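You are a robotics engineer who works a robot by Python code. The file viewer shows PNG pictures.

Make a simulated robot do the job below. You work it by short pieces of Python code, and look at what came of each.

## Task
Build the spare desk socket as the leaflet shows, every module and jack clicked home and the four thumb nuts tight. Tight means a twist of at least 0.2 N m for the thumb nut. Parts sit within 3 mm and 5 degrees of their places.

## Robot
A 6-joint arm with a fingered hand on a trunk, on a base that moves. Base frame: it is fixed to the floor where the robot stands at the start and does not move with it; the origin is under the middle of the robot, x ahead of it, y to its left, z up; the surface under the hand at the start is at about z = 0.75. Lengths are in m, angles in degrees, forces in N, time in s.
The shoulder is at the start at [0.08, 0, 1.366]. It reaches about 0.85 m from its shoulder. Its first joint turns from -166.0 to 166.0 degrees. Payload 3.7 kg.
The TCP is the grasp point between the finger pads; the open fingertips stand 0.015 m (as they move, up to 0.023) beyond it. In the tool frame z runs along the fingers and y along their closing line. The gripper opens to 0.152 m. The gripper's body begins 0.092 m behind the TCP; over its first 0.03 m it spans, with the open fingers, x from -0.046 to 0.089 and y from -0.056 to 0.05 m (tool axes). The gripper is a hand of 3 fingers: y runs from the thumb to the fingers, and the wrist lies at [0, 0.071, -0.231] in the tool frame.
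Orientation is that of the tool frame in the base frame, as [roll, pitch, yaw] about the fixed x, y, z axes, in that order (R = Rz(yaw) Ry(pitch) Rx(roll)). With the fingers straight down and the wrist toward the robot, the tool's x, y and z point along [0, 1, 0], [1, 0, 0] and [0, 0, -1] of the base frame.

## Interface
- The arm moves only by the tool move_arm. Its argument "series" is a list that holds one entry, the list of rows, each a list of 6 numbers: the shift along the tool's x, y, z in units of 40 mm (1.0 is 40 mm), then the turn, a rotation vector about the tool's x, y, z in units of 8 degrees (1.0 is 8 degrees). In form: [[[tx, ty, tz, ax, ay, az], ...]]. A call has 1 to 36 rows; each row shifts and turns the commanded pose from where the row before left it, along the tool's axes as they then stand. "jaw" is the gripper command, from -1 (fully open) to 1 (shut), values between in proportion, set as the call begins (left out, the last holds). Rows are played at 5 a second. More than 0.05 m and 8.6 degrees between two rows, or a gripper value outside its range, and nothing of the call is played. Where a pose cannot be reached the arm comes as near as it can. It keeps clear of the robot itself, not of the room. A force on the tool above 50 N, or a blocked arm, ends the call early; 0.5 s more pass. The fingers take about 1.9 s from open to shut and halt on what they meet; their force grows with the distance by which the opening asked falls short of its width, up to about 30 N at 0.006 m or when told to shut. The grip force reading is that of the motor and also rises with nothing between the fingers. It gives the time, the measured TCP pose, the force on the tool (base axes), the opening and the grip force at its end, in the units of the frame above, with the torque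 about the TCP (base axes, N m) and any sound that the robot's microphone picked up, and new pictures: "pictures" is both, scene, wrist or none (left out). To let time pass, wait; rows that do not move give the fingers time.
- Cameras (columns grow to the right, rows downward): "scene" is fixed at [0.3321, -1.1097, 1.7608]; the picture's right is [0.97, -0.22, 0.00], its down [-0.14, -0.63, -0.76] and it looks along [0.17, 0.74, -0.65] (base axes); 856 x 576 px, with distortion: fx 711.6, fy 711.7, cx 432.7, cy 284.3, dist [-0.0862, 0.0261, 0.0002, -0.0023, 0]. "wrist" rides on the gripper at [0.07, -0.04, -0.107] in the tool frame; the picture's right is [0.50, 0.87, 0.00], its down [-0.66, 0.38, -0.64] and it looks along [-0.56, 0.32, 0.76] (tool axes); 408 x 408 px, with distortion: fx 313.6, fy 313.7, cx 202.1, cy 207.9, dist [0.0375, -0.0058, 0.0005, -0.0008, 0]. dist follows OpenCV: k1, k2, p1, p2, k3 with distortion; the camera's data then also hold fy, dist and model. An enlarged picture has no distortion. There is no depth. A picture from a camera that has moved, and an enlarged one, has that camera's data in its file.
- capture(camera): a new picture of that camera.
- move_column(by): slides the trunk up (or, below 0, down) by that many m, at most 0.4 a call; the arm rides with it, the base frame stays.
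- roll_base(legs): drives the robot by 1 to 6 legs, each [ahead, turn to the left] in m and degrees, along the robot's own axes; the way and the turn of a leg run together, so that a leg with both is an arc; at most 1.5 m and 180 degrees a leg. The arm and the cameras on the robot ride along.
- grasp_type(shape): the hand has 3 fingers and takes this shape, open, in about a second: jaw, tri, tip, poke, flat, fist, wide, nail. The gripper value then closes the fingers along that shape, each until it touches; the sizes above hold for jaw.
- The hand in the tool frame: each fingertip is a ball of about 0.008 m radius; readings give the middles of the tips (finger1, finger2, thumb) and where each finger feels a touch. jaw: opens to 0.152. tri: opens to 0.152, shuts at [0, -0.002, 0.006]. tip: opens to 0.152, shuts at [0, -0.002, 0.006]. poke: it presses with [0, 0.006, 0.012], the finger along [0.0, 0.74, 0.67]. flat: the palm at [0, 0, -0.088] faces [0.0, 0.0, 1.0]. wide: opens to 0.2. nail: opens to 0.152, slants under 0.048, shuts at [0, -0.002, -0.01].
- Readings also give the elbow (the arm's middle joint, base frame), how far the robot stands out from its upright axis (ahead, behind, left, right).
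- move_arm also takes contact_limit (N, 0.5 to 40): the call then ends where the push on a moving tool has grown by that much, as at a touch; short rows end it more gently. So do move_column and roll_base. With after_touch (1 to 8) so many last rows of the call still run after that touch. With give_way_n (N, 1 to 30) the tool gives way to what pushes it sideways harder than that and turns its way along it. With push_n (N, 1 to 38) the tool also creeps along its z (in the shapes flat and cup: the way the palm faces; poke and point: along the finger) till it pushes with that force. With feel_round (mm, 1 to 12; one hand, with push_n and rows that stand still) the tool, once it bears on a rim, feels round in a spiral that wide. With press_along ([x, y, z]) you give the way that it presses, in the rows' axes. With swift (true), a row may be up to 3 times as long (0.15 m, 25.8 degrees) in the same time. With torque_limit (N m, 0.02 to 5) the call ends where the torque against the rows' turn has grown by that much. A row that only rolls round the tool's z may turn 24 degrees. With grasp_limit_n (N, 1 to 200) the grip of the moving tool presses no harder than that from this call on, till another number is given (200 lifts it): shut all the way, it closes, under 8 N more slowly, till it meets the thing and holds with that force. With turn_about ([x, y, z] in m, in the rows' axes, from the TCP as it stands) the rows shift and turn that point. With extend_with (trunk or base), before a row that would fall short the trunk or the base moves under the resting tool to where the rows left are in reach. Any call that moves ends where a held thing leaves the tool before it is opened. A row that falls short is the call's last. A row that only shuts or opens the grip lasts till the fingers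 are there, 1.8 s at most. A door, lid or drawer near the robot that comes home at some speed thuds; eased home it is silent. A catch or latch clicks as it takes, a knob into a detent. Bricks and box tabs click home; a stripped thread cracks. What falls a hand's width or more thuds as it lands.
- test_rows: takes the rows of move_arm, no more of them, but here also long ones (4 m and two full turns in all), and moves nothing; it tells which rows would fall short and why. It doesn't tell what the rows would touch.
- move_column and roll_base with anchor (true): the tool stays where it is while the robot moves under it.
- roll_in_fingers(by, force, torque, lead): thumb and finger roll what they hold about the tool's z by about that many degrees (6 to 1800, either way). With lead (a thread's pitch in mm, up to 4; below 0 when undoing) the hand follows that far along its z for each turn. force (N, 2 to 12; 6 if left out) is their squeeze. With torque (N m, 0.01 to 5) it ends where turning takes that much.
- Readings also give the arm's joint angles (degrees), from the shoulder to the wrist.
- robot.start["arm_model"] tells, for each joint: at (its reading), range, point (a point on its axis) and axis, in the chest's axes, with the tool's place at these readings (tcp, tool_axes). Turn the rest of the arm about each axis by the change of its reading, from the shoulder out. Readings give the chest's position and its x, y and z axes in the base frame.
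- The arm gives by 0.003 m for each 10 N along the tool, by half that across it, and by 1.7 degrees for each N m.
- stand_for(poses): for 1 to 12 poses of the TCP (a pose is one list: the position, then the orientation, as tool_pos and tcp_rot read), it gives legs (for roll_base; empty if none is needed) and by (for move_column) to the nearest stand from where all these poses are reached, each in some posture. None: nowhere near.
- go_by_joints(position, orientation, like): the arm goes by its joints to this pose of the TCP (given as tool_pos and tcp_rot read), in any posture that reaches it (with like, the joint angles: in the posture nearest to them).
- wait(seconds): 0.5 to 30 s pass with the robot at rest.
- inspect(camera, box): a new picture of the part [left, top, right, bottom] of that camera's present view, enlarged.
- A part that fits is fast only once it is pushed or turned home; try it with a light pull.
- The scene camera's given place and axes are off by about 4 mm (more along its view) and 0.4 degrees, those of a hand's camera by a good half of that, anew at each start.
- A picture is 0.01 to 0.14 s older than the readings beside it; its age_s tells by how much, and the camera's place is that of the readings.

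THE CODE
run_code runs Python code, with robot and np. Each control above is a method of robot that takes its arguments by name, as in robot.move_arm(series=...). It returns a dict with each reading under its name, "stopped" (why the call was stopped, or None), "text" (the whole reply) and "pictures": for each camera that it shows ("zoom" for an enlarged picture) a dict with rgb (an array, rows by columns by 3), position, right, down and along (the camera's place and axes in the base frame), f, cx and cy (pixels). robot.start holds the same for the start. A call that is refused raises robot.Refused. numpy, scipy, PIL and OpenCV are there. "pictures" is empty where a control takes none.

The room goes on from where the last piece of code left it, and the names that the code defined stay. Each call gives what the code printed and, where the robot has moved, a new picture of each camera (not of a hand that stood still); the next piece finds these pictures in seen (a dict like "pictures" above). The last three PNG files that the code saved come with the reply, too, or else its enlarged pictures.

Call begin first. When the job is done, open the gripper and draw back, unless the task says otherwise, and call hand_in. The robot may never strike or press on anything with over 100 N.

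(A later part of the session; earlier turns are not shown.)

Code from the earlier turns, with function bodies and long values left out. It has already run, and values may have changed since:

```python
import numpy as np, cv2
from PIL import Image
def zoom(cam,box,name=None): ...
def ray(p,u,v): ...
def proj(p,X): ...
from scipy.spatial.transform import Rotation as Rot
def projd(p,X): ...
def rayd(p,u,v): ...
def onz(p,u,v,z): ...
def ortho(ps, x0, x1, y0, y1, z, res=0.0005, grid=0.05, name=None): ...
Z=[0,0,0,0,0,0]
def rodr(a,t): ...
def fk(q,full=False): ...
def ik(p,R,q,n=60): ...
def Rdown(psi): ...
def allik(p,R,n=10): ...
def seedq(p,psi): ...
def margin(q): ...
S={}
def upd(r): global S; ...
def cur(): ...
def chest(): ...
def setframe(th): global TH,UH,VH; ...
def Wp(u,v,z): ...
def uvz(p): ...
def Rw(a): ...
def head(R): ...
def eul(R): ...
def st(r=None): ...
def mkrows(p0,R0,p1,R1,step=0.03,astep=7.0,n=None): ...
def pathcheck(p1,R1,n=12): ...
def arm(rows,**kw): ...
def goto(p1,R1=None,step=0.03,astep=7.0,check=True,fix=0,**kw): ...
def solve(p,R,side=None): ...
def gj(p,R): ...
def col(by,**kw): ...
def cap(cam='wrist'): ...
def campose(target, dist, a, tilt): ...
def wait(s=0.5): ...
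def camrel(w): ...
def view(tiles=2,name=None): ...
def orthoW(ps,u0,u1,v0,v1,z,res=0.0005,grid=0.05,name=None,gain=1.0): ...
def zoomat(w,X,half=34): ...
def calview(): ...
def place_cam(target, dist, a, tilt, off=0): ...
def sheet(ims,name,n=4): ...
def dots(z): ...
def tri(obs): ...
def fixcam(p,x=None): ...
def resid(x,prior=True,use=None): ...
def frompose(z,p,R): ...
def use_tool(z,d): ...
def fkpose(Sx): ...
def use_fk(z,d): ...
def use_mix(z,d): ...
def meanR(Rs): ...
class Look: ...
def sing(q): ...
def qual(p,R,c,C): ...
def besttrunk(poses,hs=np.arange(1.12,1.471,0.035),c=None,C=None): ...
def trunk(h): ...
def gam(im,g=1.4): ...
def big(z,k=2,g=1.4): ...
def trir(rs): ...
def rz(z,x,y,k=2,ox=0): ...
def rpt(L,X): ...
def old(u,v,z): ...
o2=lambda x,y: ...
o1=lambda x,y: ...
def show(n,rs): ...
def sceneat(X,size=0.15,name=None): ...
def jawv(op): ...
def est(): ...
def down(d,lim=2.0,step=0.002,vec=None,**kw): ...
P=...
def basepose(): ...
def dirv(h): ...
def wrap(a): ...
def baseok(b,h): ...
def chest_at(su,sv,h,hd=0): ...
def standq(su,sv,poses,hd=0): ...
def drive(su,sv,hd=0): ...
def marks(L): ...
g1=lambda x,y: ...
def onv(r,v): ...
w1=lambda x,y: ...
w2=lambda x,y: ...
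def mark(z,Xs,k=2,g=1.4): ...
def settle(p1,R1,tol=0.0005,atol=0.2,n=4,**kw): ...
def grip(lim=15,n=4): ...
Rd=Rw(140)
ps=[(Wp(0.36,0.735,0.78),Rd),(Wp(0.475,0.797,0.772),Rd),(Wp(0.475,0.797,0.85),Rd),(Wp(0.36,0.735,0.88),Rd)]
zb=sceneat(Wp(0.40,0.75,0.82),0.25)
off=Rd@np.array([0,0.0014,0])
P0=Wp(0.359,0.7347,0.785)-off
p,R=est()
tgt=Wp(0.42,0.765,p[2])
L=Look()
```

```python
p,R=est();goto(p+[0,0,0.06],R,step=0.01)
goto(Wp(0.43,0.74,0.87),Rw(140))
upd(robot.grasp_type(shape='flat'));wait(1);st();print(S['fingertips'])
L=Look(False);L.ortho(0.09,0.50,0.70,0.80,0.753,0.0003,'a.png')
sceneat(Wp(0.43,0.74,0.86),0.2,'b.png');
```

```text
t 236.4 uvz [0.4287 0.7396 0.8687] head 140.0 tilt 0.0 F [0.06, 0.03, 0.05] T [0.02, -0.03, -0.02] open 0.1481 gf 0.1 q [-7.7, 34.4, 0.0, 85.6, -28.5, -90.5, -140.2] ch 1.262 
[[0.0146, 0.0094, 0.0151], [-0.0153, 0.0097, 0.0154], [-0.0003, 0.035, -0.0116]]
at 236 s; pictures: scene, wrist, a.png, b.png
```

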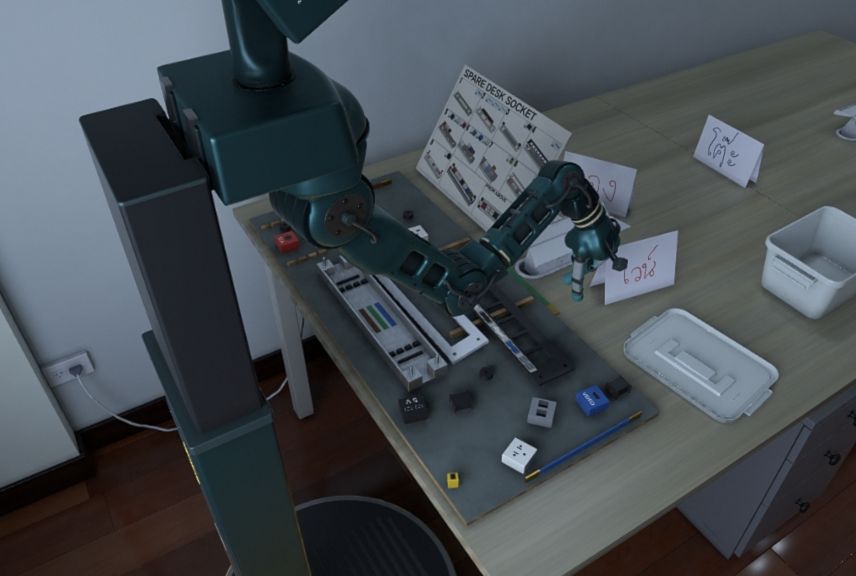

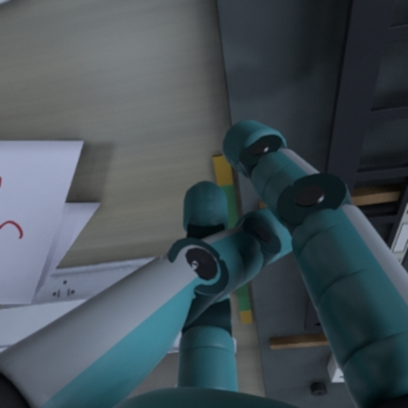

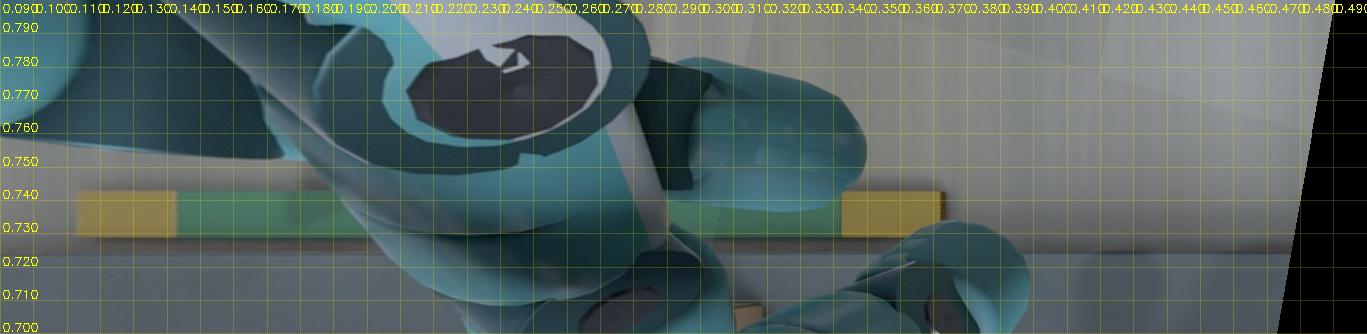

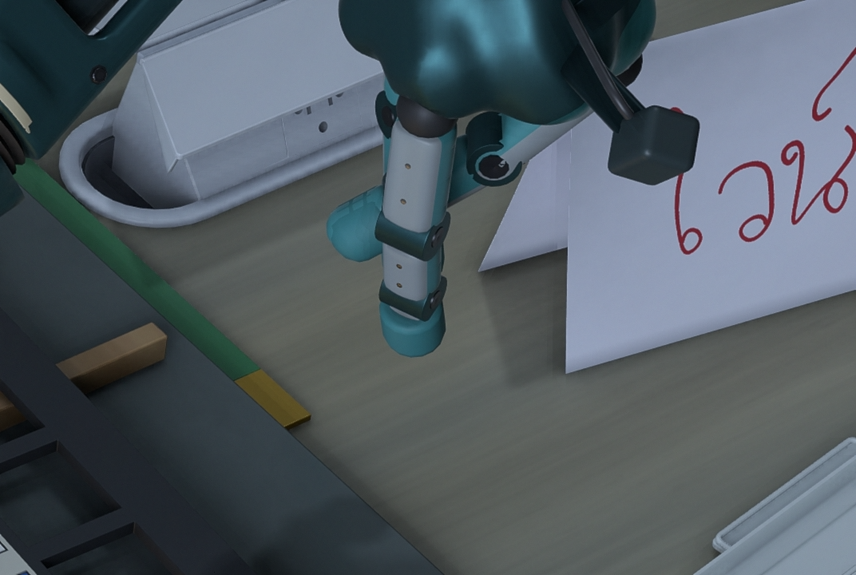

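```python
goto(Wp(0.44,0.77,0.80),Rw(140));down(0.035,2,0.002);st()
for k in range(3):
    p,R=est();arm([Z]*2+mkrows(p,R,p+0.006*UH,R,n=3),push_n=4,press_along=[0,0,1]);st()
wait();st()
p,R=est();goto(p+[0,0,0.04],R,step=0.01);st()
```

```text
t 241.1 uvz [0.4416 0.7712 0.7754] head 139.7 tilt 0.4 F [0.3, 0.4, 0.9] T [-0.02, 0.04, 0.02] open 0.0001 gf 0.0 q [-5.7, 36.6, 0.0, 60.2, -29.3, -69.6, -130.2] ch 1.262 STOP:stopped in row 16: the force on the tool changed by as much as was asked; the commanded pose now lies on the row's line, as far along as the tool got
   | touch: [[0.0205, 0.0079, 0.0234], -, -]
   | stopped in row 16: the force on the tool changed by as much as was asked; the commanded pose now lies on the row's line, as far along as the tool got
t 242.6 uvz [0.4468 0.7711 0.7743] head 139.6 tilt 0.6 F [-0.9, 0.5, 4.7] T [0.13, -0.01, 0.04] open 0.1476 gf 0.1 q [-4.9, 36.6, 0.0, 60.3, -28.7, -69.1, -130.8] ch 1.262 
   | touch: [-, [-0.0214, 0.0107, 0.0251], -]
t 244.1 uvz [0.4534 0.7705 0.7724] head 139.5 tilt 0.5 F [-0.6, -0.3, 2.7] T [0.03, 0.01, 0.02] open 0.0 gf 0.0 q [-4.3, 36.5, 0.0, 60.2, -28.7, -68.8, -131.4] ch 1.262 
   | touch: [-, [-0.016, 0.0081, 0.0239], -]
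t 245.6 uvz [0.4581 0.7703 0.7738] head 139.6 tilt 0.6 F [-0.9, 0.8, 4.3] T [0.15, 0.02, 0.04] open 0.0 gf 0.1 q [-3.6, 36.3, 0.0, 60.5, -28.1, -68.5, -132.1] ch 1.262 
   | touch: [-, [-0.0216, 0.0109, 0.0247], -]
t 246.1 uvz [0.458  0.7714 0.7741] head 139.6 tilt 0.8 F [-1.4, 0.72, 5.19] T [0.2, 0.06, 0.04] open 0.0 gf 0.0 q [-3.6, 36.3, 0.0, 60.6, -28.0, -68.5, -132.2] ch 1.262 
   | touch: [-, [-0.0212, 0.0114, 0.025], -]
t 247.4 uvz [0.4574 0.7684 0.8101] head 139.6 tilt 0.4 F [0.0, -0.3, -0.9] T [0.02, -0.01, 0.02] open 0.0 gf 0.1 q [-3.7, 36.5, 0.0, 68.2, -27.2, -75.6, -136.0] ch 1.263
at 247 s; pictures: scene, wrist
```

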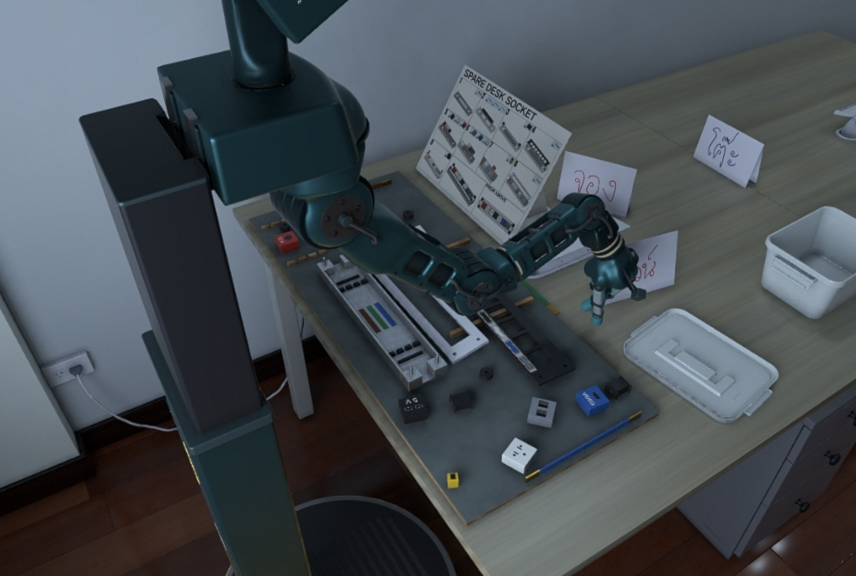

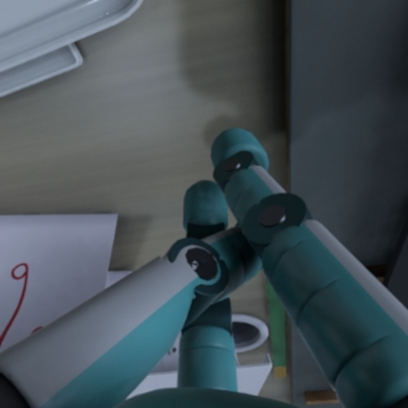

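```python
def Rt(a,t): return Rw(a)@Rot.from_euler('x',-t,degrees=True).as_matrix()
goto(Wp(0.45,0.70,0.89),Rw(140))
for a,t in [(100,20),(50,35),(0,35)]:
    print(pathcheck(Wp(0.44,0.72,0.88),Rt(a,t)));goto(Wp(0.44,0.72,0.88),Rt(a,t));st()
RD=Rt(0,35)
tipmid=np.array([0,0.0095,0.0152])
def tcp_for(X,R,loc): return np.asarray(X)-R@loc
P=tcp_for(Wp(0.44,0.77,0.75+0.0095+0.02),RD,tipmid);print(pathcheck(P,RD))
goto(P,RD);down(0.03,2,0.002);st()
DN=list(RD.T@np.array([0,0,-1.]))
for k in range(2):
    p,R=est();arm([Z]*2+mkrows(p,R,p+0.008*UH,R,n=4),push_n=4,press_along=DN);st()
wait();st()
p,R=est();print(uvz(p+R@tipmid));goto(p+[0,0,0.04],R,step=0.01);st()
```

```text
(np.float64(2.560928613547091), array([   0.80329178,   41.19173276,    0.        ,   76.6381896 ,
        -21.31158174, -112.43907139, -110.06348894]), 1)
t 250.4 uvz [0.4406 0.721  0.8778] head 99.6 tilt 20.0 F [0.0, 0.4, -0.4] T [-0.03, -0.02, 0.02] open 0.0 gf 0.2 q [0.7, 41.2, 0.0, 76.4, -21.4, -112.5, -109.8] ch 1.263 
(-1, array([   2.6633947 ,   39.72242143,    0.        ,   79.00893465,
        -18.34323794, -115.        ,  -98.43098704]), np.float64(0.25))
Traceback (most recent call last):
  File "code40", line 5, in <module>
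    print(pathcheck(Wp(0.44,0.72,0.88),Rt(a,t)));goto(Wp(0.44,0.72,0.88),Rt(a,t));st()
                                                 ~~~~^^^^^^^^^^^^^^^^^^^^^^^^^^^^
  File "code8", line 47, in goto
    if m<0: raise RuntimeError('path not reachable at t=%.2f q=%s'%(t,np.round(q)))
            ^^^^^^^^^^^^^^^^^^^^^^^^^^^^^^^^^^^^^^^^^^^^^^^^^^^^^^^^^^^^^^^^^^^^^^^
RuntimeError: path not reachable at t=0.25 q=[   3.   40.    0.   79.  -18. -115.  -98.]
at 250 s; pictures: scene, wrist
```

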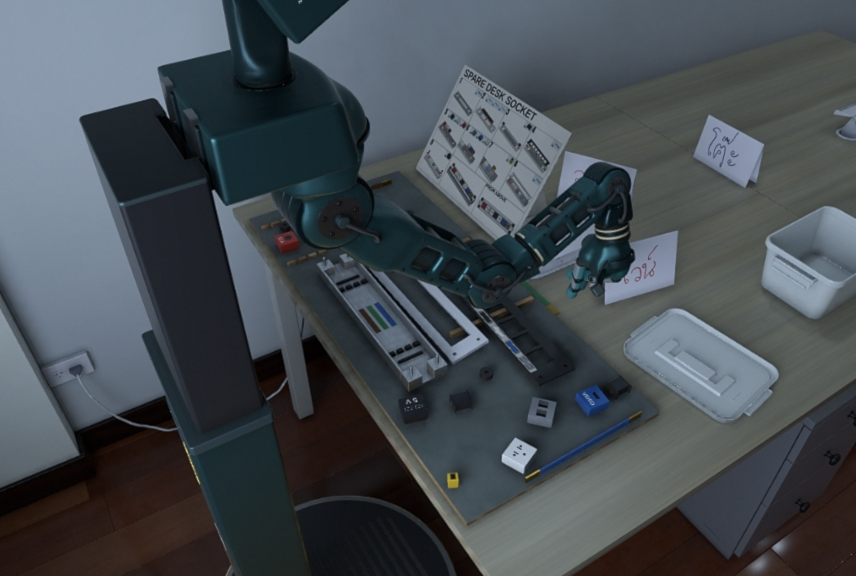

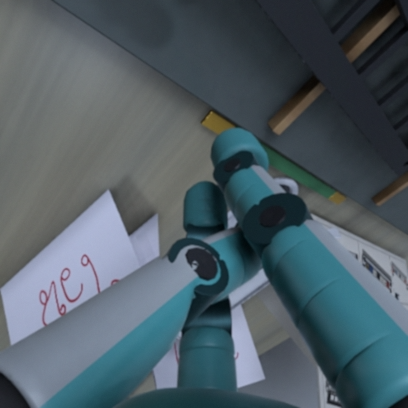

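```python
def Rt(a,t): return Rw(a)@Rot.from_euler('x',-t,degrees=True).as_matrix()
RD=Rt(0,35)
tipmid=np.array([0,0.0095,0.0152])
def tcp_for(X,R,loc): return np.asarray(X)-R@loc
ps=[cur(),(Wp(0.44,0.72,0.88),Rt(50,35)),(Wp(0.44,0.72,0.88),RD),(tcp_for(Wp(0.34,0.736,0.762),RD,tipmid),RD),(tcp_for(Wp(0.46,0.79,0.76),RD,tipmid),RD)]
h,scs=besttrunk(ps);print(h,scs)
trunk(h)
for a,t in [(50,35),(0,35)]:
    print(pathcheck(Wp(0.44,0.72,0.88),Rt(a,t)));goto(Wp(0.44,0.72,0.88),Rt(a,t));st()
P=tcp_for(Wp(0.44,0.77,0.75+0.0095+0.02),RD,tipmid);print(pathcheck(P,RD))
goto(P,RD);down(0.03,2,0.002);st()
DN=list(RD.T@np.array([0,0,-1.]))
for k in range(2):
    p,R=est();arm([Z]*2+mkrows(p,R,p+0.008*UH,R,n=4),push_n=4,press_along=DN);st()
wait();st()
p,R=est();print(uvz(p+R@tipmid));goto(p+[0,0,0.04],R,step=0.01);st()
```

```text
1.3649999999999995 [-1.0, -1.0, -1.0, -1.0, -1.0, -1.0, -1.0, 2.0, -1.0, -1.0, -1.0]
(np.float64(7.5235618102832404), array([   6.52936439,   27.73208801,    0.        ,   77.0486587 ,
         -4.38084525, -107.47643819,  -57.85188891]), 1)
t 254.5 uvz [0.4385 0.7183 0.8819] head 50.1 tilt 35.1 F [0.5, 0.0, 0.1] T [0.0, 0.0, 0.02] open 0.0 gf 0.0 q [6.5, 27.3, 0.0, 78.0, -4.3, -108.0, -57.7] ch 1.362 
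(np.float64(1.689449290357274), array([-7.29617012e-01,  2.24955437e+01,  0.00000000e+00,  8.58002380e+01,
        6.46075750e-02, -1.13302617e+02,  6.47863017e-01]), 1)
t 256.5 uvz [0.4416 0.7217 0.8801] head 0.2 tilt 35.0 F [0.5, 0.9, -1.0] T [-0.03, -0.01, -0.03] open 0.0 gf 0.1 q [-0.6, 22.6, 0.0, 85.5, -0.2, -113.1, 0.6] ch 1.362 
(np.float64(3.706061409406601), array([-6.81646578e-01,  2.99509554e+01,  0.00000000e+00,  5.26928674e+01,
        5.93053405e-02, -8.76448158e+01,  5.73356107e-01]), 1)
t 260.8 uvz [0.4388 0.7524 0.7661] head -0.1 tilt 35.2 F [-0.5, -0.1, 0.9] T [0.01, -0.04, 0.0] open 0.0 gf 0.0 q [-0.7, 31.0, 0.0, 46.2, 0.3, -82.0, 0.5] ch 1.362 STOP:stopped in row 12: the force on the tool changed by as much as was asked; the commanded pose now lies on the row's line, as far along as the tool got
   | touch: [-, [-0.0201, 0.0058, 0.0243], -]
   | stopped in row 12: the force on the tool changed by as much as was asked; the commanded pose now lies on the row's line, as far along as the tool got
t 262.5 uvz [0.4457 0.7533 0.7665] head -0.0 tilt 35.1 F [-0.9, 1.4, 3.6] T [-0.01, -0.08, 0.02] open 0.0 gf 0.1 q [0.3, 31.3, 0.0, 45.6, 0.3, -81.7, -0.6] ch 1.363 
   | touch: [-, [-0.0204, 0.0059, 0.0243], -]
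t 264.0 uvz [0.453  0.7514 0.7671] head -0.2 tilt 35.0 F [-0.8, 0.3, 2.9] T [-0.02, -0.04, 0.0] open 0.1475 gf 0.1 q [1.3, 31.1, 0.0, 45.9, 0.2, -82.0, -1.5] ch 1.363 
   | touch: [-, [-0.0204, 0.0057, 0.0234], -]
t 264.5 uvz [0.4531 0.7512 0.7669] head -0.1 tilt 35.0 F [-0.47, 0.82, 3.16] T [-0.05, -0.04, 0.04] open 0.1475 gf 0.0 q [1.3, 31.2, 0.0, 45.8, 0.2, -82.0, -1.5] ch 1.363 
   | touch: [-, [-0.0215, 0.0069, 0.0249], -]
[0.45405475 0.76862029 0.75980884]
t 265.8 uvz [0.4548 0.7531 0.8056] head -0.1 tilt 34.9 F [0.3, 0.7, -0.6] T [-0.03, 0.0, 0.01] open 0.1475 gf 0.0 q [1.5, 28.6, 0.0, 59.3, 0.3, -93.0, -1.6] ch 1.363
at 266 s; pictures: scene, wrist
```

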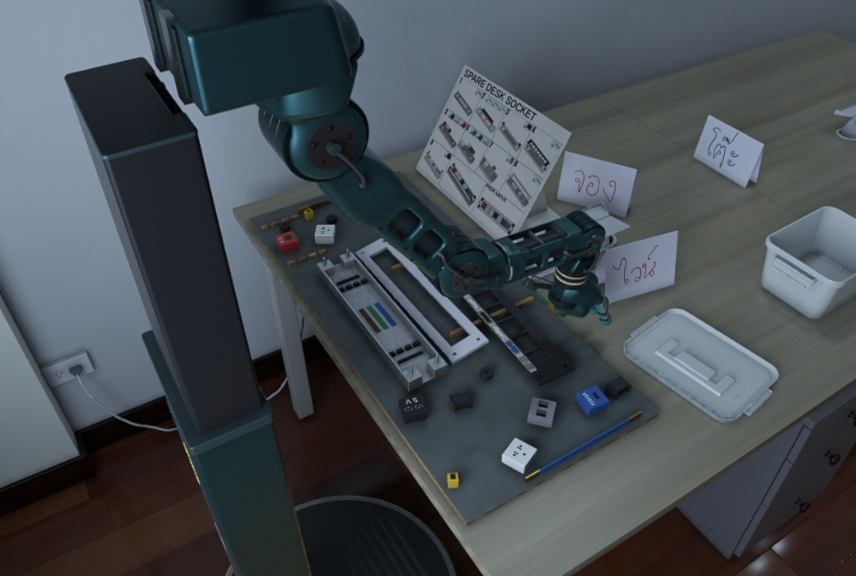

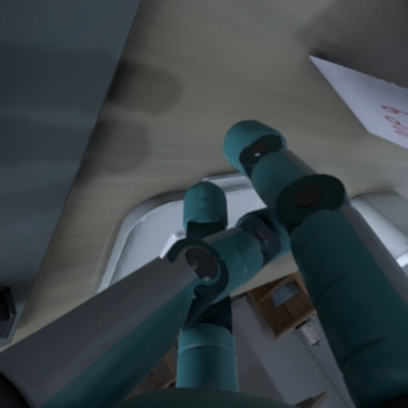

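```python
RD=Rt(-30,35);f2=np.array([-0.0153,0.0097,0.0153])
import re,ast
def touches():
    for l in S['text'].split('\n'):
        if l.startswith('touch'):
            return ast.literal_eval(re.sub(r'-(?=[,\]])','None',l.split(':',1)[1].strip()))
    return [None]*3
def tinfo():
    p,R=est()
    for i,t in enumerate(touches()):
        if t is not None: print('  finger',i,'touch uvz',np.round(uvz(p+R@np.array(t)),4),'from ball mm',np.round(uvz(R@(np.array(t)-S['fingertips'][i]))*1000,1))
P=tcp_for(Wp(0.3712,0.736,0.775),RD,f2)
goto(Wp(0.42,0.735,0.83),Rt(-15,35));goto(P+[0,0,0.03],RD);L=settle(P,RD,n=4,contact_limit=2);st()
down(0.018,2,0.001);wait();st();tinfo()
L=Look(False);print(uvz(L.p+L.R@f2))
sheet([big(L.w),big(L.at(L.p+L.R@f2,0.06))],'a.png',2)
sceneat(Wp(0.37,0.735,0.77),0.1,'b.png');
```

```text
settle 3 err uvz mm [ 0.  -0.6 -0.3] rot [-0.12 -0.32  0.14]
t 273.2 uvz [0.3493 0.7301 0.7827] head -30.4 tilt 34.9 F [0.24, 0.21, -0.23] T [0.0, -0.03, -0.01] open 0.1475 gf 0.1 q [-16.7, 31.5, 0.0, 48.9, 3.9, -83.6, 46.2] ch 1.363 
t 277.7 uvz [0.3486 0.73   0.7674] head -30.4 tilt 35.0 F [-0.14, -0.34, 1.11] T [0.0, -0.01, -0.02] open 0.1475 gf 0.0 q [-16.7, 33.1, 0.0, 42.5, 4.0, -78.9, 45.9] ch 1.363 
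   | touch: [-, [-0.0154, 0.0037, 0.021], -]
  finger 1 touch uvz [0.3696 0.7346 0.7524] from ball mm [-0.  -1.  -8.2]
[0.37090879 0.73663827 0.76035362]
at 278 s; pictures: scene, wrist, a.png, b.png
```

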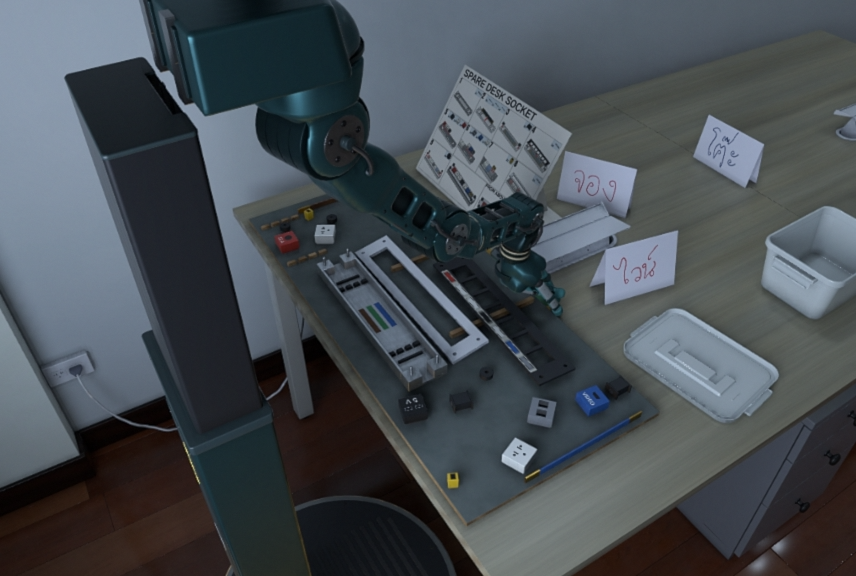

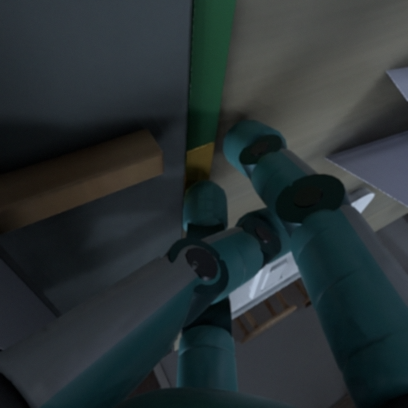

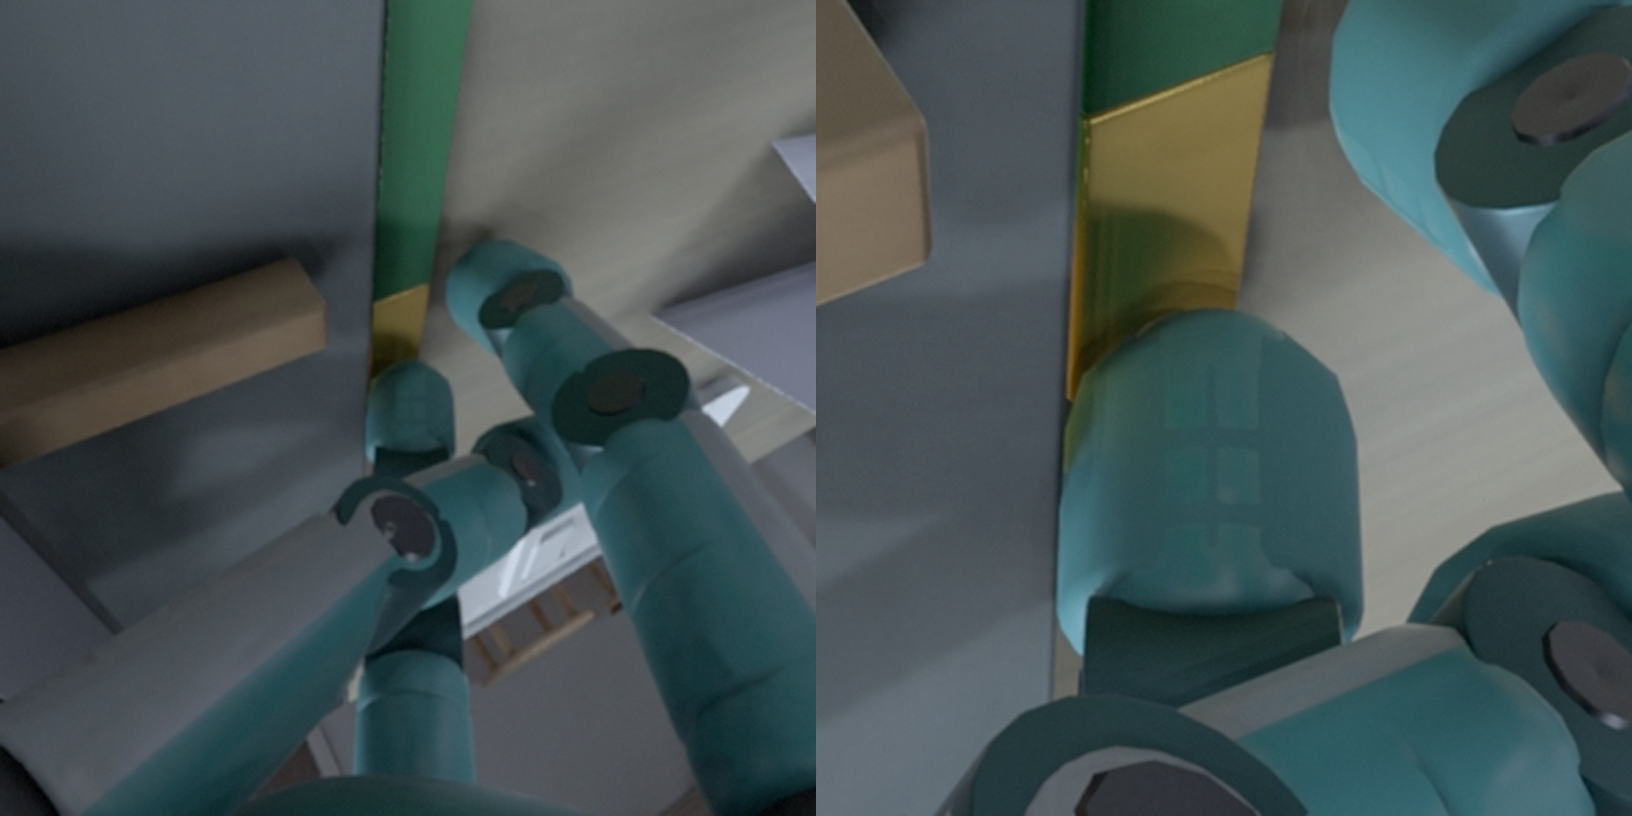

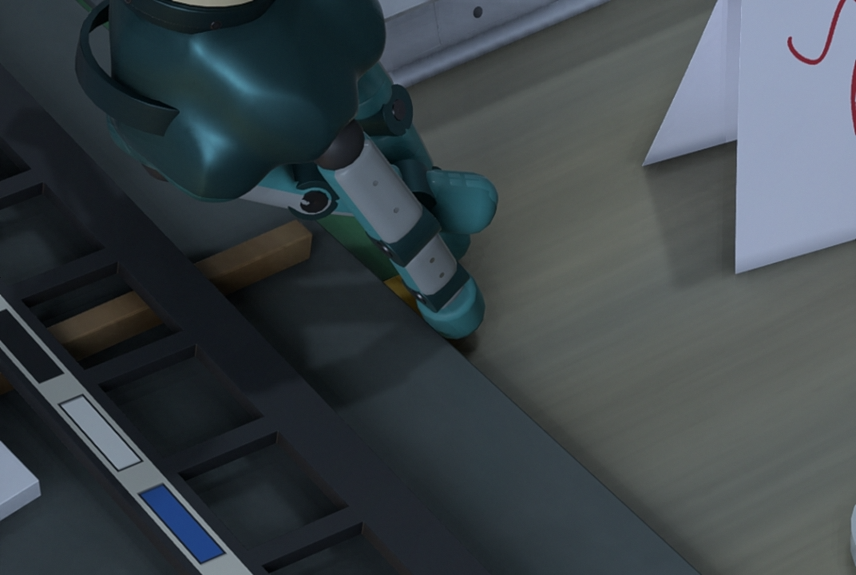

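```python
DN=[float(x) for x in RD.T@np.array([0,0,-1.])]
p,R=est();arm([Z]*2+mkrows(p,R,p+0.025*UH+0.002*VH,R,n=10),push_n=3,press_along=DN);st();tinfo()
L=Look(False);print(uvz(L.p+L.R@f2))
sheet([big(L.w),cv2.resize(gam(sceneat(Wp(0.37,0.735,0.77),0.1)['rgb'])[:,140:716],(816,816))],'a.png',2)
```

```text
t 280.6 uvz [0.3742 0.732  0.767 ] head -30.3 tilt 35.1 F [-0.2, 1.5, 4.0] T [-0.07, -0.04, 0.03] open 0.1475 gf 0.1 q [-13.7, 31.7, 0.0, 45.1, 3.7, -80.1, 43.0] ch 1.363 
   | touch: [-, [-0.0157, 0.0049, 0.0207], -]
  finger 1 touch uvz [0.3953 0.7376 0.7534] from ball mm [ 0.  -0.5 -6.7]
[0.39584448 0.73904595 0.76065326]
at 281 s; pictures: scene, wrist, a.png
```

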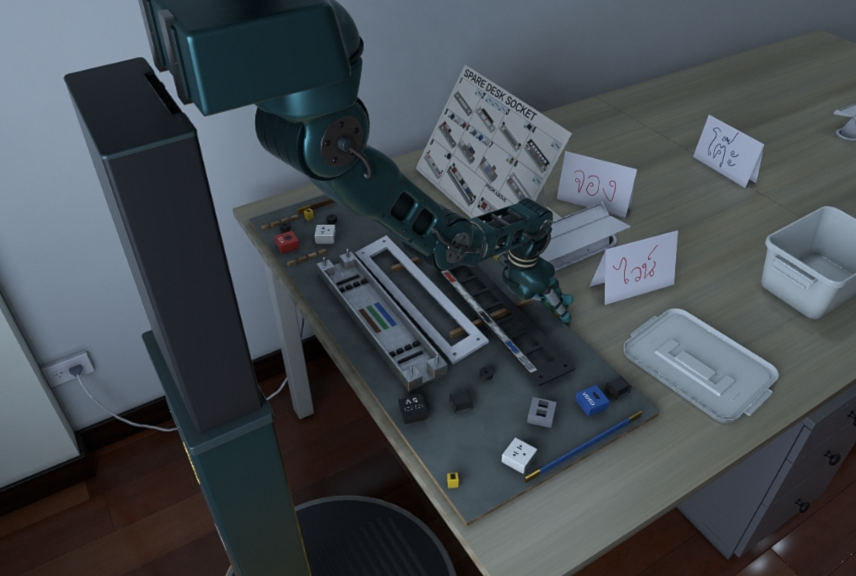

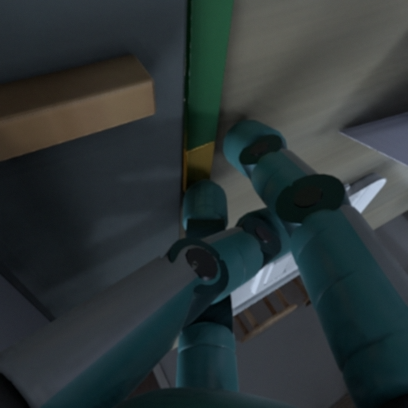

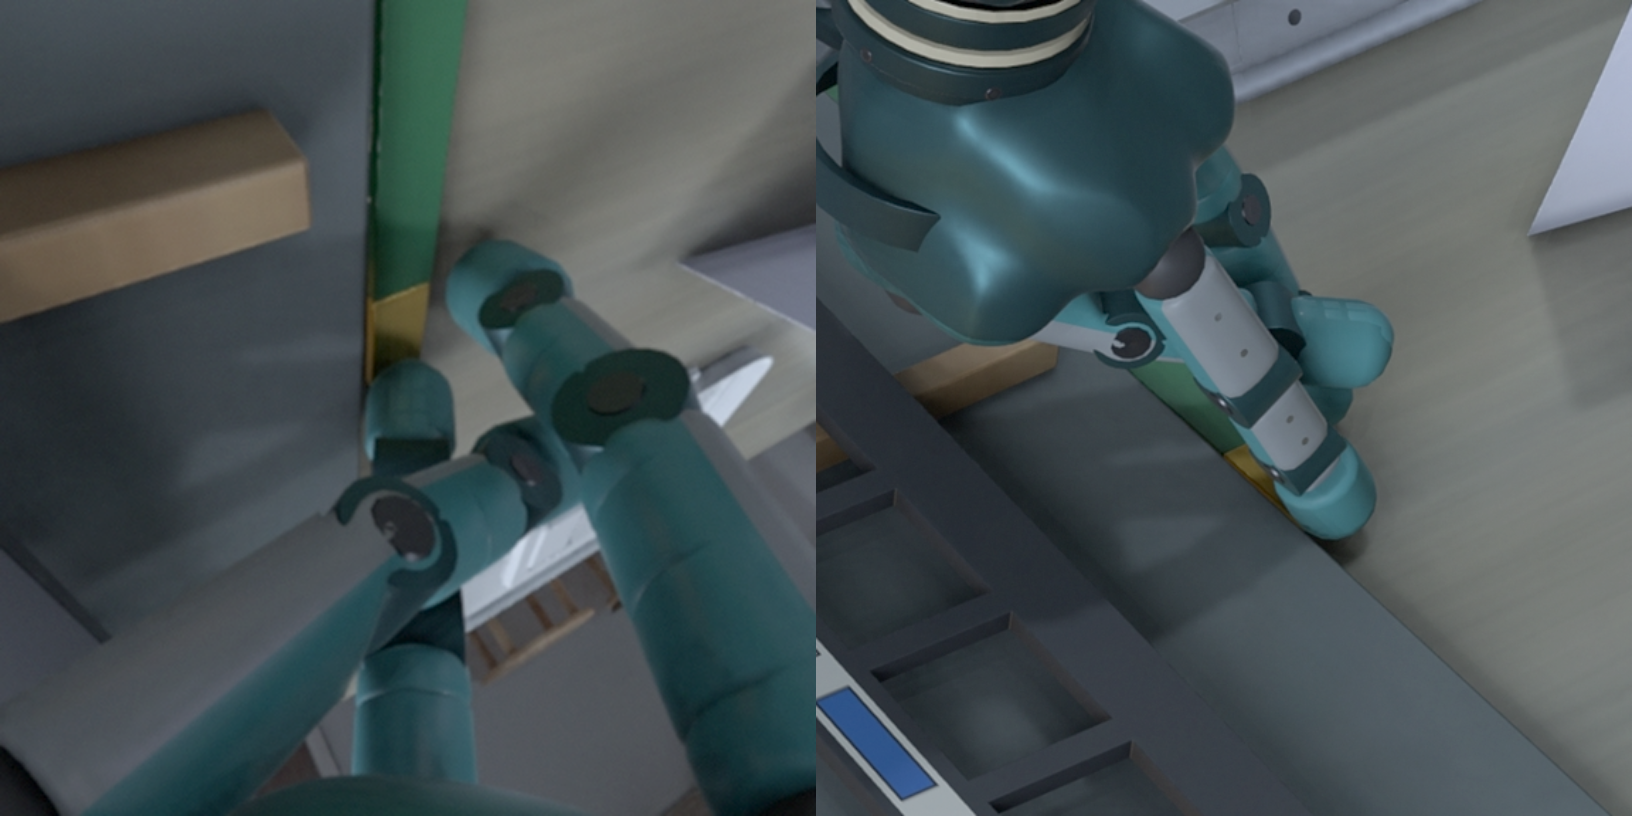

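```python
p,R=est();arm([Z]*1+mkrows(p,R,p+0.088*UH+0.004*VH,R,n=24),push_n=3,press_along=DN);st();tinfo()
p,R=est();arm([Z]*1+mkrows(p,R,p-0.002*UH+0.066*VH,R,n=22),push_n=3,press_along=DN);st();tinfo()
L=Look(False);print(uvz(L.p+L.R@f2))
p,R=est();goto(p+[0,0,0.02],R,step=0.005)
goto(Wp(0.44,0.73,0.86),Rt(0,35));st()
sceneat(Wp(0.37,0.76,0.77),0.25,'b.png');
```

```text
t 286.1 uvz [0.4613 0.7339 0.766 ] head -30.3 tilt 35.1 F [0.5, -0.5, 3.4] T [-0.12, -0.06, -0.01] open 0.0 gf 0.0 q [-2.5, 29.1, 0.0, 49.5, 2.9, -82.6, 32.1] ch 1.362 
   | touch: [-, [-0.0211, 0.0062, 0.0242], -]
  finger 1 touch uvz [0.4899 0.74   0.7496] from ball mm [  5.7   0.5 -10.2]
t 289.4 uvz [0.4616 0.7727 0.7668] head -30.4 tilt 35.0 F [0.7, -0.3, 0.9] T [-0.06, -0.03, 0.0] open 0.148 gf 0.0 q [-2.4, 45.4, 0.0, 17.1, 3.2, -66.5, 31.1] ch 1.363 
   | touch: [-, [-0.0193, 0.0061, 0.0241], -]
   | out of reach, approached as far as the arm can: row 14 (row 14: the arm is stretched; short by 0.002 m and 0.0 degrees)
  finger 1 touch uvz [0.4884 0.7793 0.751 ] from ball mm [ 5.6  0.1 -8.7]
[0.48421044 0.77918608 0.75959174]
t 292.4 uvz [0.4404 0.7325 0.8604] head -0.3 tilt 35.0 F [0.4, 0.0, 0.3] T [-0.02, -0.01, 0.0] open 0.148 gf 0.0 q [-0.6, 24.0, 0.0, 79.1, 0.2, -108.1, 0.8] ch 1.363
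at 292 s; pictures: scene, wrist, b.png
```

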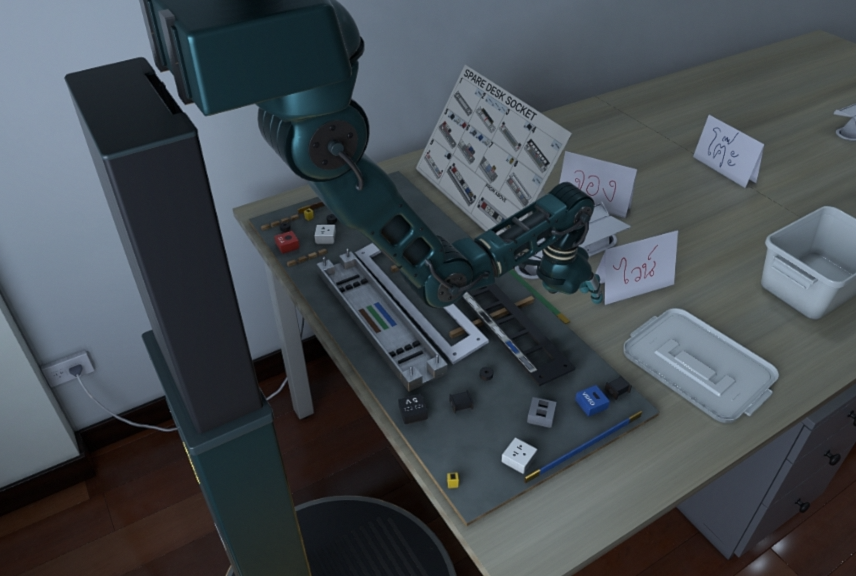

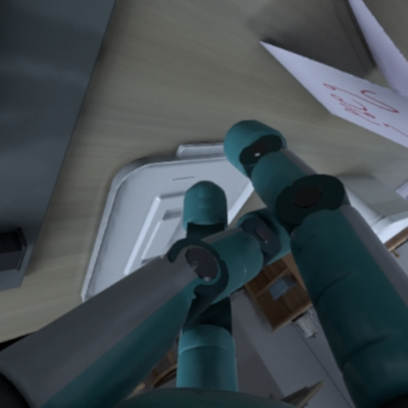

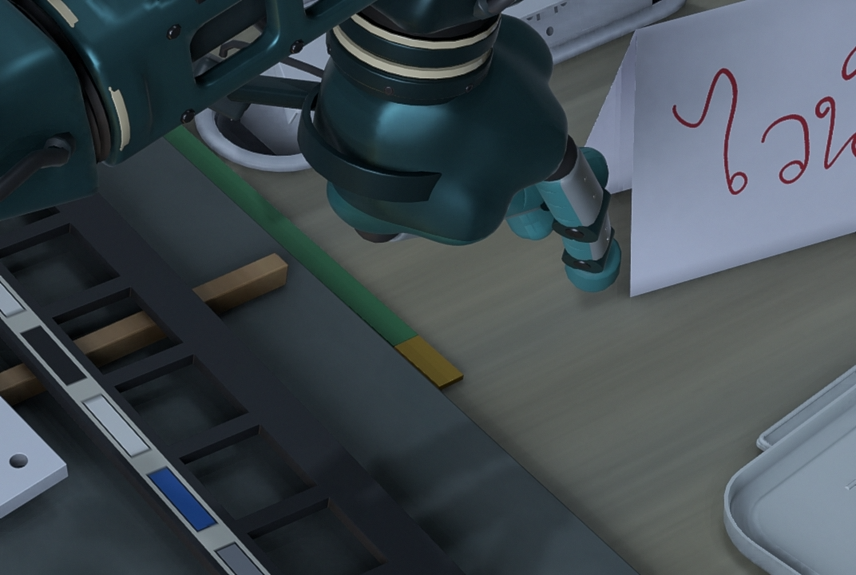

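```python
trunk(1.32)
def greenend(L,uc,vc,name=None):
    u0,u1,v0,v1=uc-0.09,uc+0.02,vc-0.035,vc+0.03;res=0.0002
    L.region(u0,u1,v0,v1,0.753,0.0003)
    o=orthoW([L.w]+L.zs,u0,u1,v0,v1,0.753,res,0)
    hsv=cv2.cvtColor(o,cv2.COLOR_RGB2HSV).astype(int)
    m=((hsv[...,1]>80)&(abs(hsv[...,0]-72)<11)).astype(np.uint8)
    m=cv2.morphologyEx(m,cv2.MORPH_OPEN,np.ones((5,5),np.uint8))
    k,lab,stt,cen=cv2.connectedComponentsWithStats(m);i=1+np.argmax(stt[1:,4])
    pts=np.argwhere(lab==i)[:,::-1].astype(np.float32);box=cv2.boxPoints(cv2.minAreaRect(pts))
    b=np.c_[u0+box[:,0]*res,v1-box[:,1]*res];b=b[np.argsort(b[:,0])]
    e=b[2:].mean(0);d=e-b[:2].mean(0);d/=np.linalg.norm(d);nrm=np.array([-d[1],d[0]])
    far=b[2:][np.argmax(b[2:]@nrm)];e=far-0.007*nrm
    if name:
        o=orthoW([L.w]+L.zs,u0,u1,v0,v1,0.753,res,0.01,gain=1.4).copy();cv2.polylines(o,[box.astype(np.int32)],True,(255,0,0),1);Image.fromarray(o).save(name)
    print('green boundary',np.round(e,4),'angle %.1f'%np.degrees(np.arctan2(d[1],d[0])),'width',np.linalg.norm(b[2]-b[3]))
    return e+0.030*d,d
goto(tcp_for(Wp(0.42,0.742,0.80),RD,f2),RD)
L=Look();e,d=greenend(L,0.41,0.74,'a.png');print(e)
```

```text
green boundary [0.3748 0.7365] angle 0.9 width 0.014388465
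[0.40480712 0.73700255]
at 296 s; pictures: scene, wrist, a.png
```

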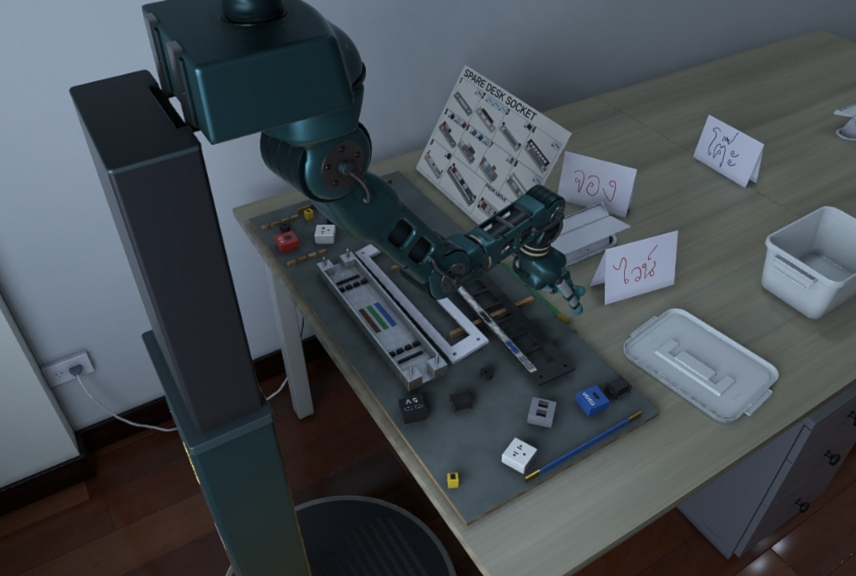

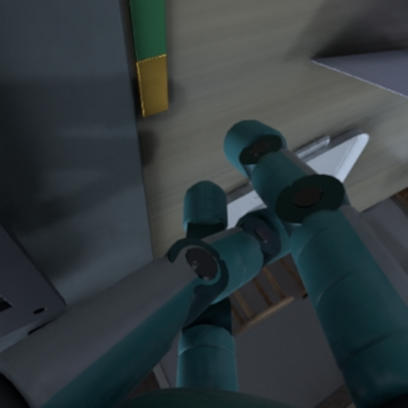

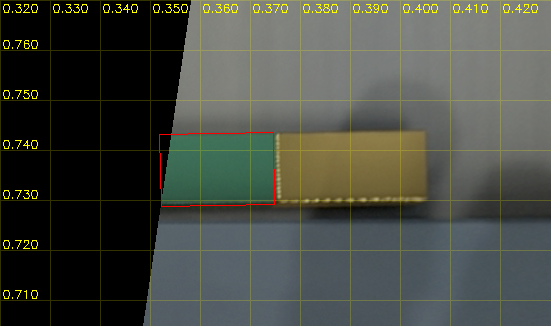

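```python
def drag(e,d,du,dv,inset=0.0028,push=3):
    c=e-inset*d
    P=tcp_for(Wp(c[0],c[1],0.770),RD,f2)
    goto(P+[0,0,0.01],RD);settle(P,RD,n=3,contact_limit=2)
    down(0.013,2,0.001);tinfo()
    p,R=est();arm([Z]*2+mkrows(p,R,p+du*UH+dv*VH,R,step=0.0015)[:34],push_n=push,press_along=DN);tinfo();print('  F',S['ft_force'])
    p,R=est();goto(p+[0,0,0.015],R,step=0.005)
    goto(tcp_for(Wp(e[0]+du,e[1]+dv+0.004,0.79),RD,f2),RD)
    L=Look();return greenend(L,e[0]+du,e[1]+dv,'a.png')
for k in range(3):
    e,d=drag(e,d,min(0.027,0.487-e[0]),0.002);print('end',e)
```

```text
settle 2 err uvz mm [-0.2  0.2 -0.5] rot [-0.01  0.04  0.27]
  finger 1 touch uvz [0.4017 0.7381 0.7527] from ball mm [ 0.1  0.8 -7.2]
  finger 1 touch uvz [0.429  0.7391 0.7533] from ball mm [ 0.4 -0.2 -7.3]
  F [-0.1, 0.9, 3.0]
green boundary [0.4016 0.738 ] angle 0.0 width 0.015200019
end [0.43160713 0.7380025 ]
settle 2 err uvz mm [ 0.2 -0.  -0.9] rot [-0.02  0.01  0.18]
  finger 1 touch uvz [0.4264 0.7377 0.7528] from ball mm [-0.3  0.3 -7.3]
  finger 1 touch uvz [0.4525 0.7394 0.7529] from ball mm [-0.6 -0.1 -6.5]
  F [-0.6, 2.1, 4.0]
green boundary [0.4282 0.7403] angle 2.5 width 0.015306468
end [0.45814604 0.7416208 ]
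settle 2 err uvz mm [0.2 0.2 0.2] rot [-0.29 -0.16  0.19]
  finger 1 touch uvz [0.4549 0.7403 0.7529] from ball mm [-0.6 -0.  -6.5]
  finger 1 touch uvz [0.4812 0.7408 0.7538] from ball mm [-1.1 -1.  -6.1]
  F [-1.0, 1.3, 3.4]
green boundary [0.4546 0.7417] angle 2.6 width 0.015303439
end [0.4845325 0.7430365]
at 336 s; pictures: scene, wrist, a.png
```

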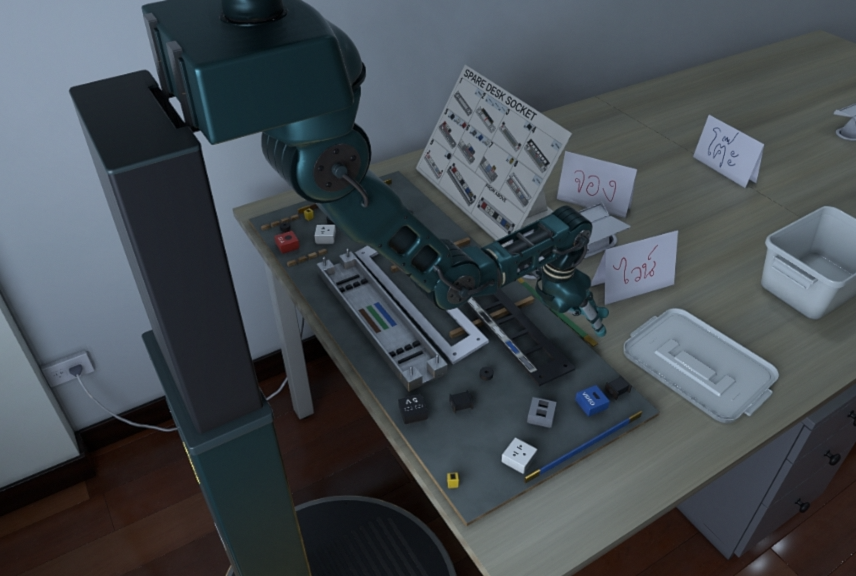

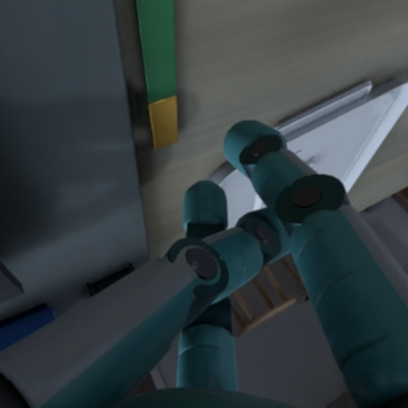

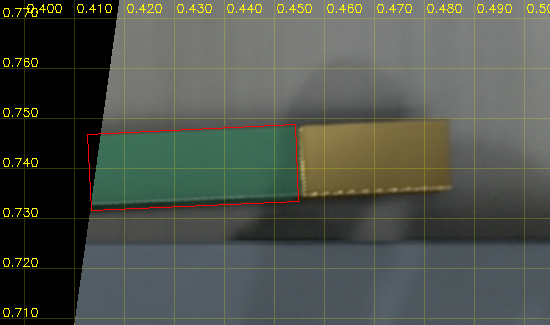

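```python
print(besttrunk([(tcp_for(Wp(0.485,0.815,z),RD,f2),RD) for z in (0.76,0.79)]+[cur()]))
trunk(1.285)
for k in range(2):
    e,d=drag(e,d,0.0,0.034);print('end',e)
st()
```

```text
(np.float64(1.2949999999999997), [-1.0, -1.0, -1.0, -1.0, 2.0, 9.0, -1.0, -1.0, -1.0, -1.0, -1.0])
settle 2 err uvz mm [1.1 0.3 0.4] rot [-0.21 -0.18  0.19]
  finger 1 touch uvz [0.4799 0.7418 0.7522] from ball mm [-0. -1. -8.]
  finger 1 touch uvz [0.4795 0.7725 0.7519] from ball mm [-0.3 -0.9 -7.7]
  F [-1.0, -0.6, 3.3]
green boundary [0.4541 0.7685] angle 9.8 width 0.014557611
end [0.4837092 0.7736188]
settle 2 err uvz mm [-0.8 -0.9  0.1] rot [-0.21 -0.12 -0.31]
  finger 1 touch uvz [0.4797 0.7728 0.7531] from ball mm [ 0.2 -0.5 -7.3]
  finger 1 touch uvz [0.4803 0.8033 0.7525] from ball mm [ 0.5 -0.7 -7.7]
  F [-0.4, 0.0, 3.3]
green boundary [0.4555 0.7962] angle 16.8 width 0.014386434
end [0.48420691 0.8049088 ]
t 366.0 uvz [0.4616 0.8042 0.7968] head -30.5 tilt 35.1 F [-0.16, 0.06, 0.46] T [-0.01, -0.01, -0.01] open 0.148 gf 0.2 q [-2.2, 41.5, 0.0, 50.5, 2.9, -96.0, 32.5] ch 1.284
at 366 s; pictures: scene, wrist, a.png
```

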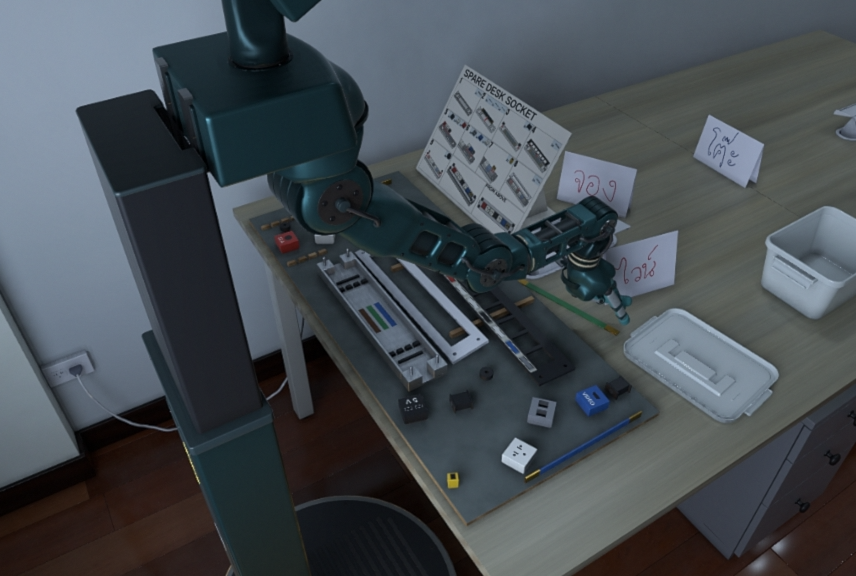

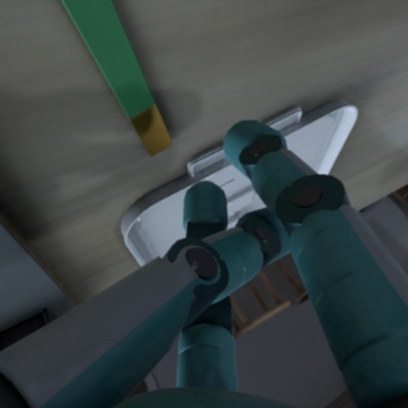

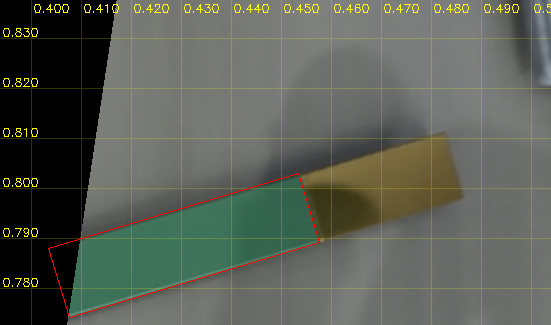

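```python
goto(Wp(0.46,0.74,0.83),Rt(0,35));trunk(1.37)
goto(Wp(0.45,0.72,0.875),Rt(50,35));goto(Wp(0.46,0.70,0.89),Rt(100,15));goto(Wp(0.48,0.66,0.92),Rw(130));
upd(robot.grasp_type(shape='jaw'));trunk(1.46)
p,R=place_cam(Wp(0.56,0.62,0.775),0.33,130,30,5);print(uvz(p),pathcheck(p,R));goto(p,R);st()
LR1=Look();LR1.ortho(0.40,0.70,0.48,0.76,0.786,0.0003,'a.png');print(uvz(LR1.w['position']))
p,R=place_cam(Wp(0.55,0.43,0.775),0.33,90,30,5);print(uvz(p),pathcheck(p,R))
```

```text
Traceback (most recent call last):
  File "code48", line 2, in <module>
    goto(Wp(0.46,0.74,0.83),Rt(0,35));trunk(1.37)
    ~~~~^^^^^^^^^^^^^^^^^^^^^^^^^^^^^
  File "code8", line 47, in goto
    if m<0: raise RuntimeError('path not reachable at t=%.2f q=%s'%(t,np.round(q)))
            ^^^^^^^^^^^^^^^^^^^^^^^^^^^^^^^^^^^^^^^^^^^^^^^^^^^^^^^^^^^^^^^^^^^^^^^
RuntimeError: path not reachable at t=0.92 q=[   2.   28.    0.   83.    0. -115.    1.]
at 366 s; pictures: none, as the robot has not moved
```

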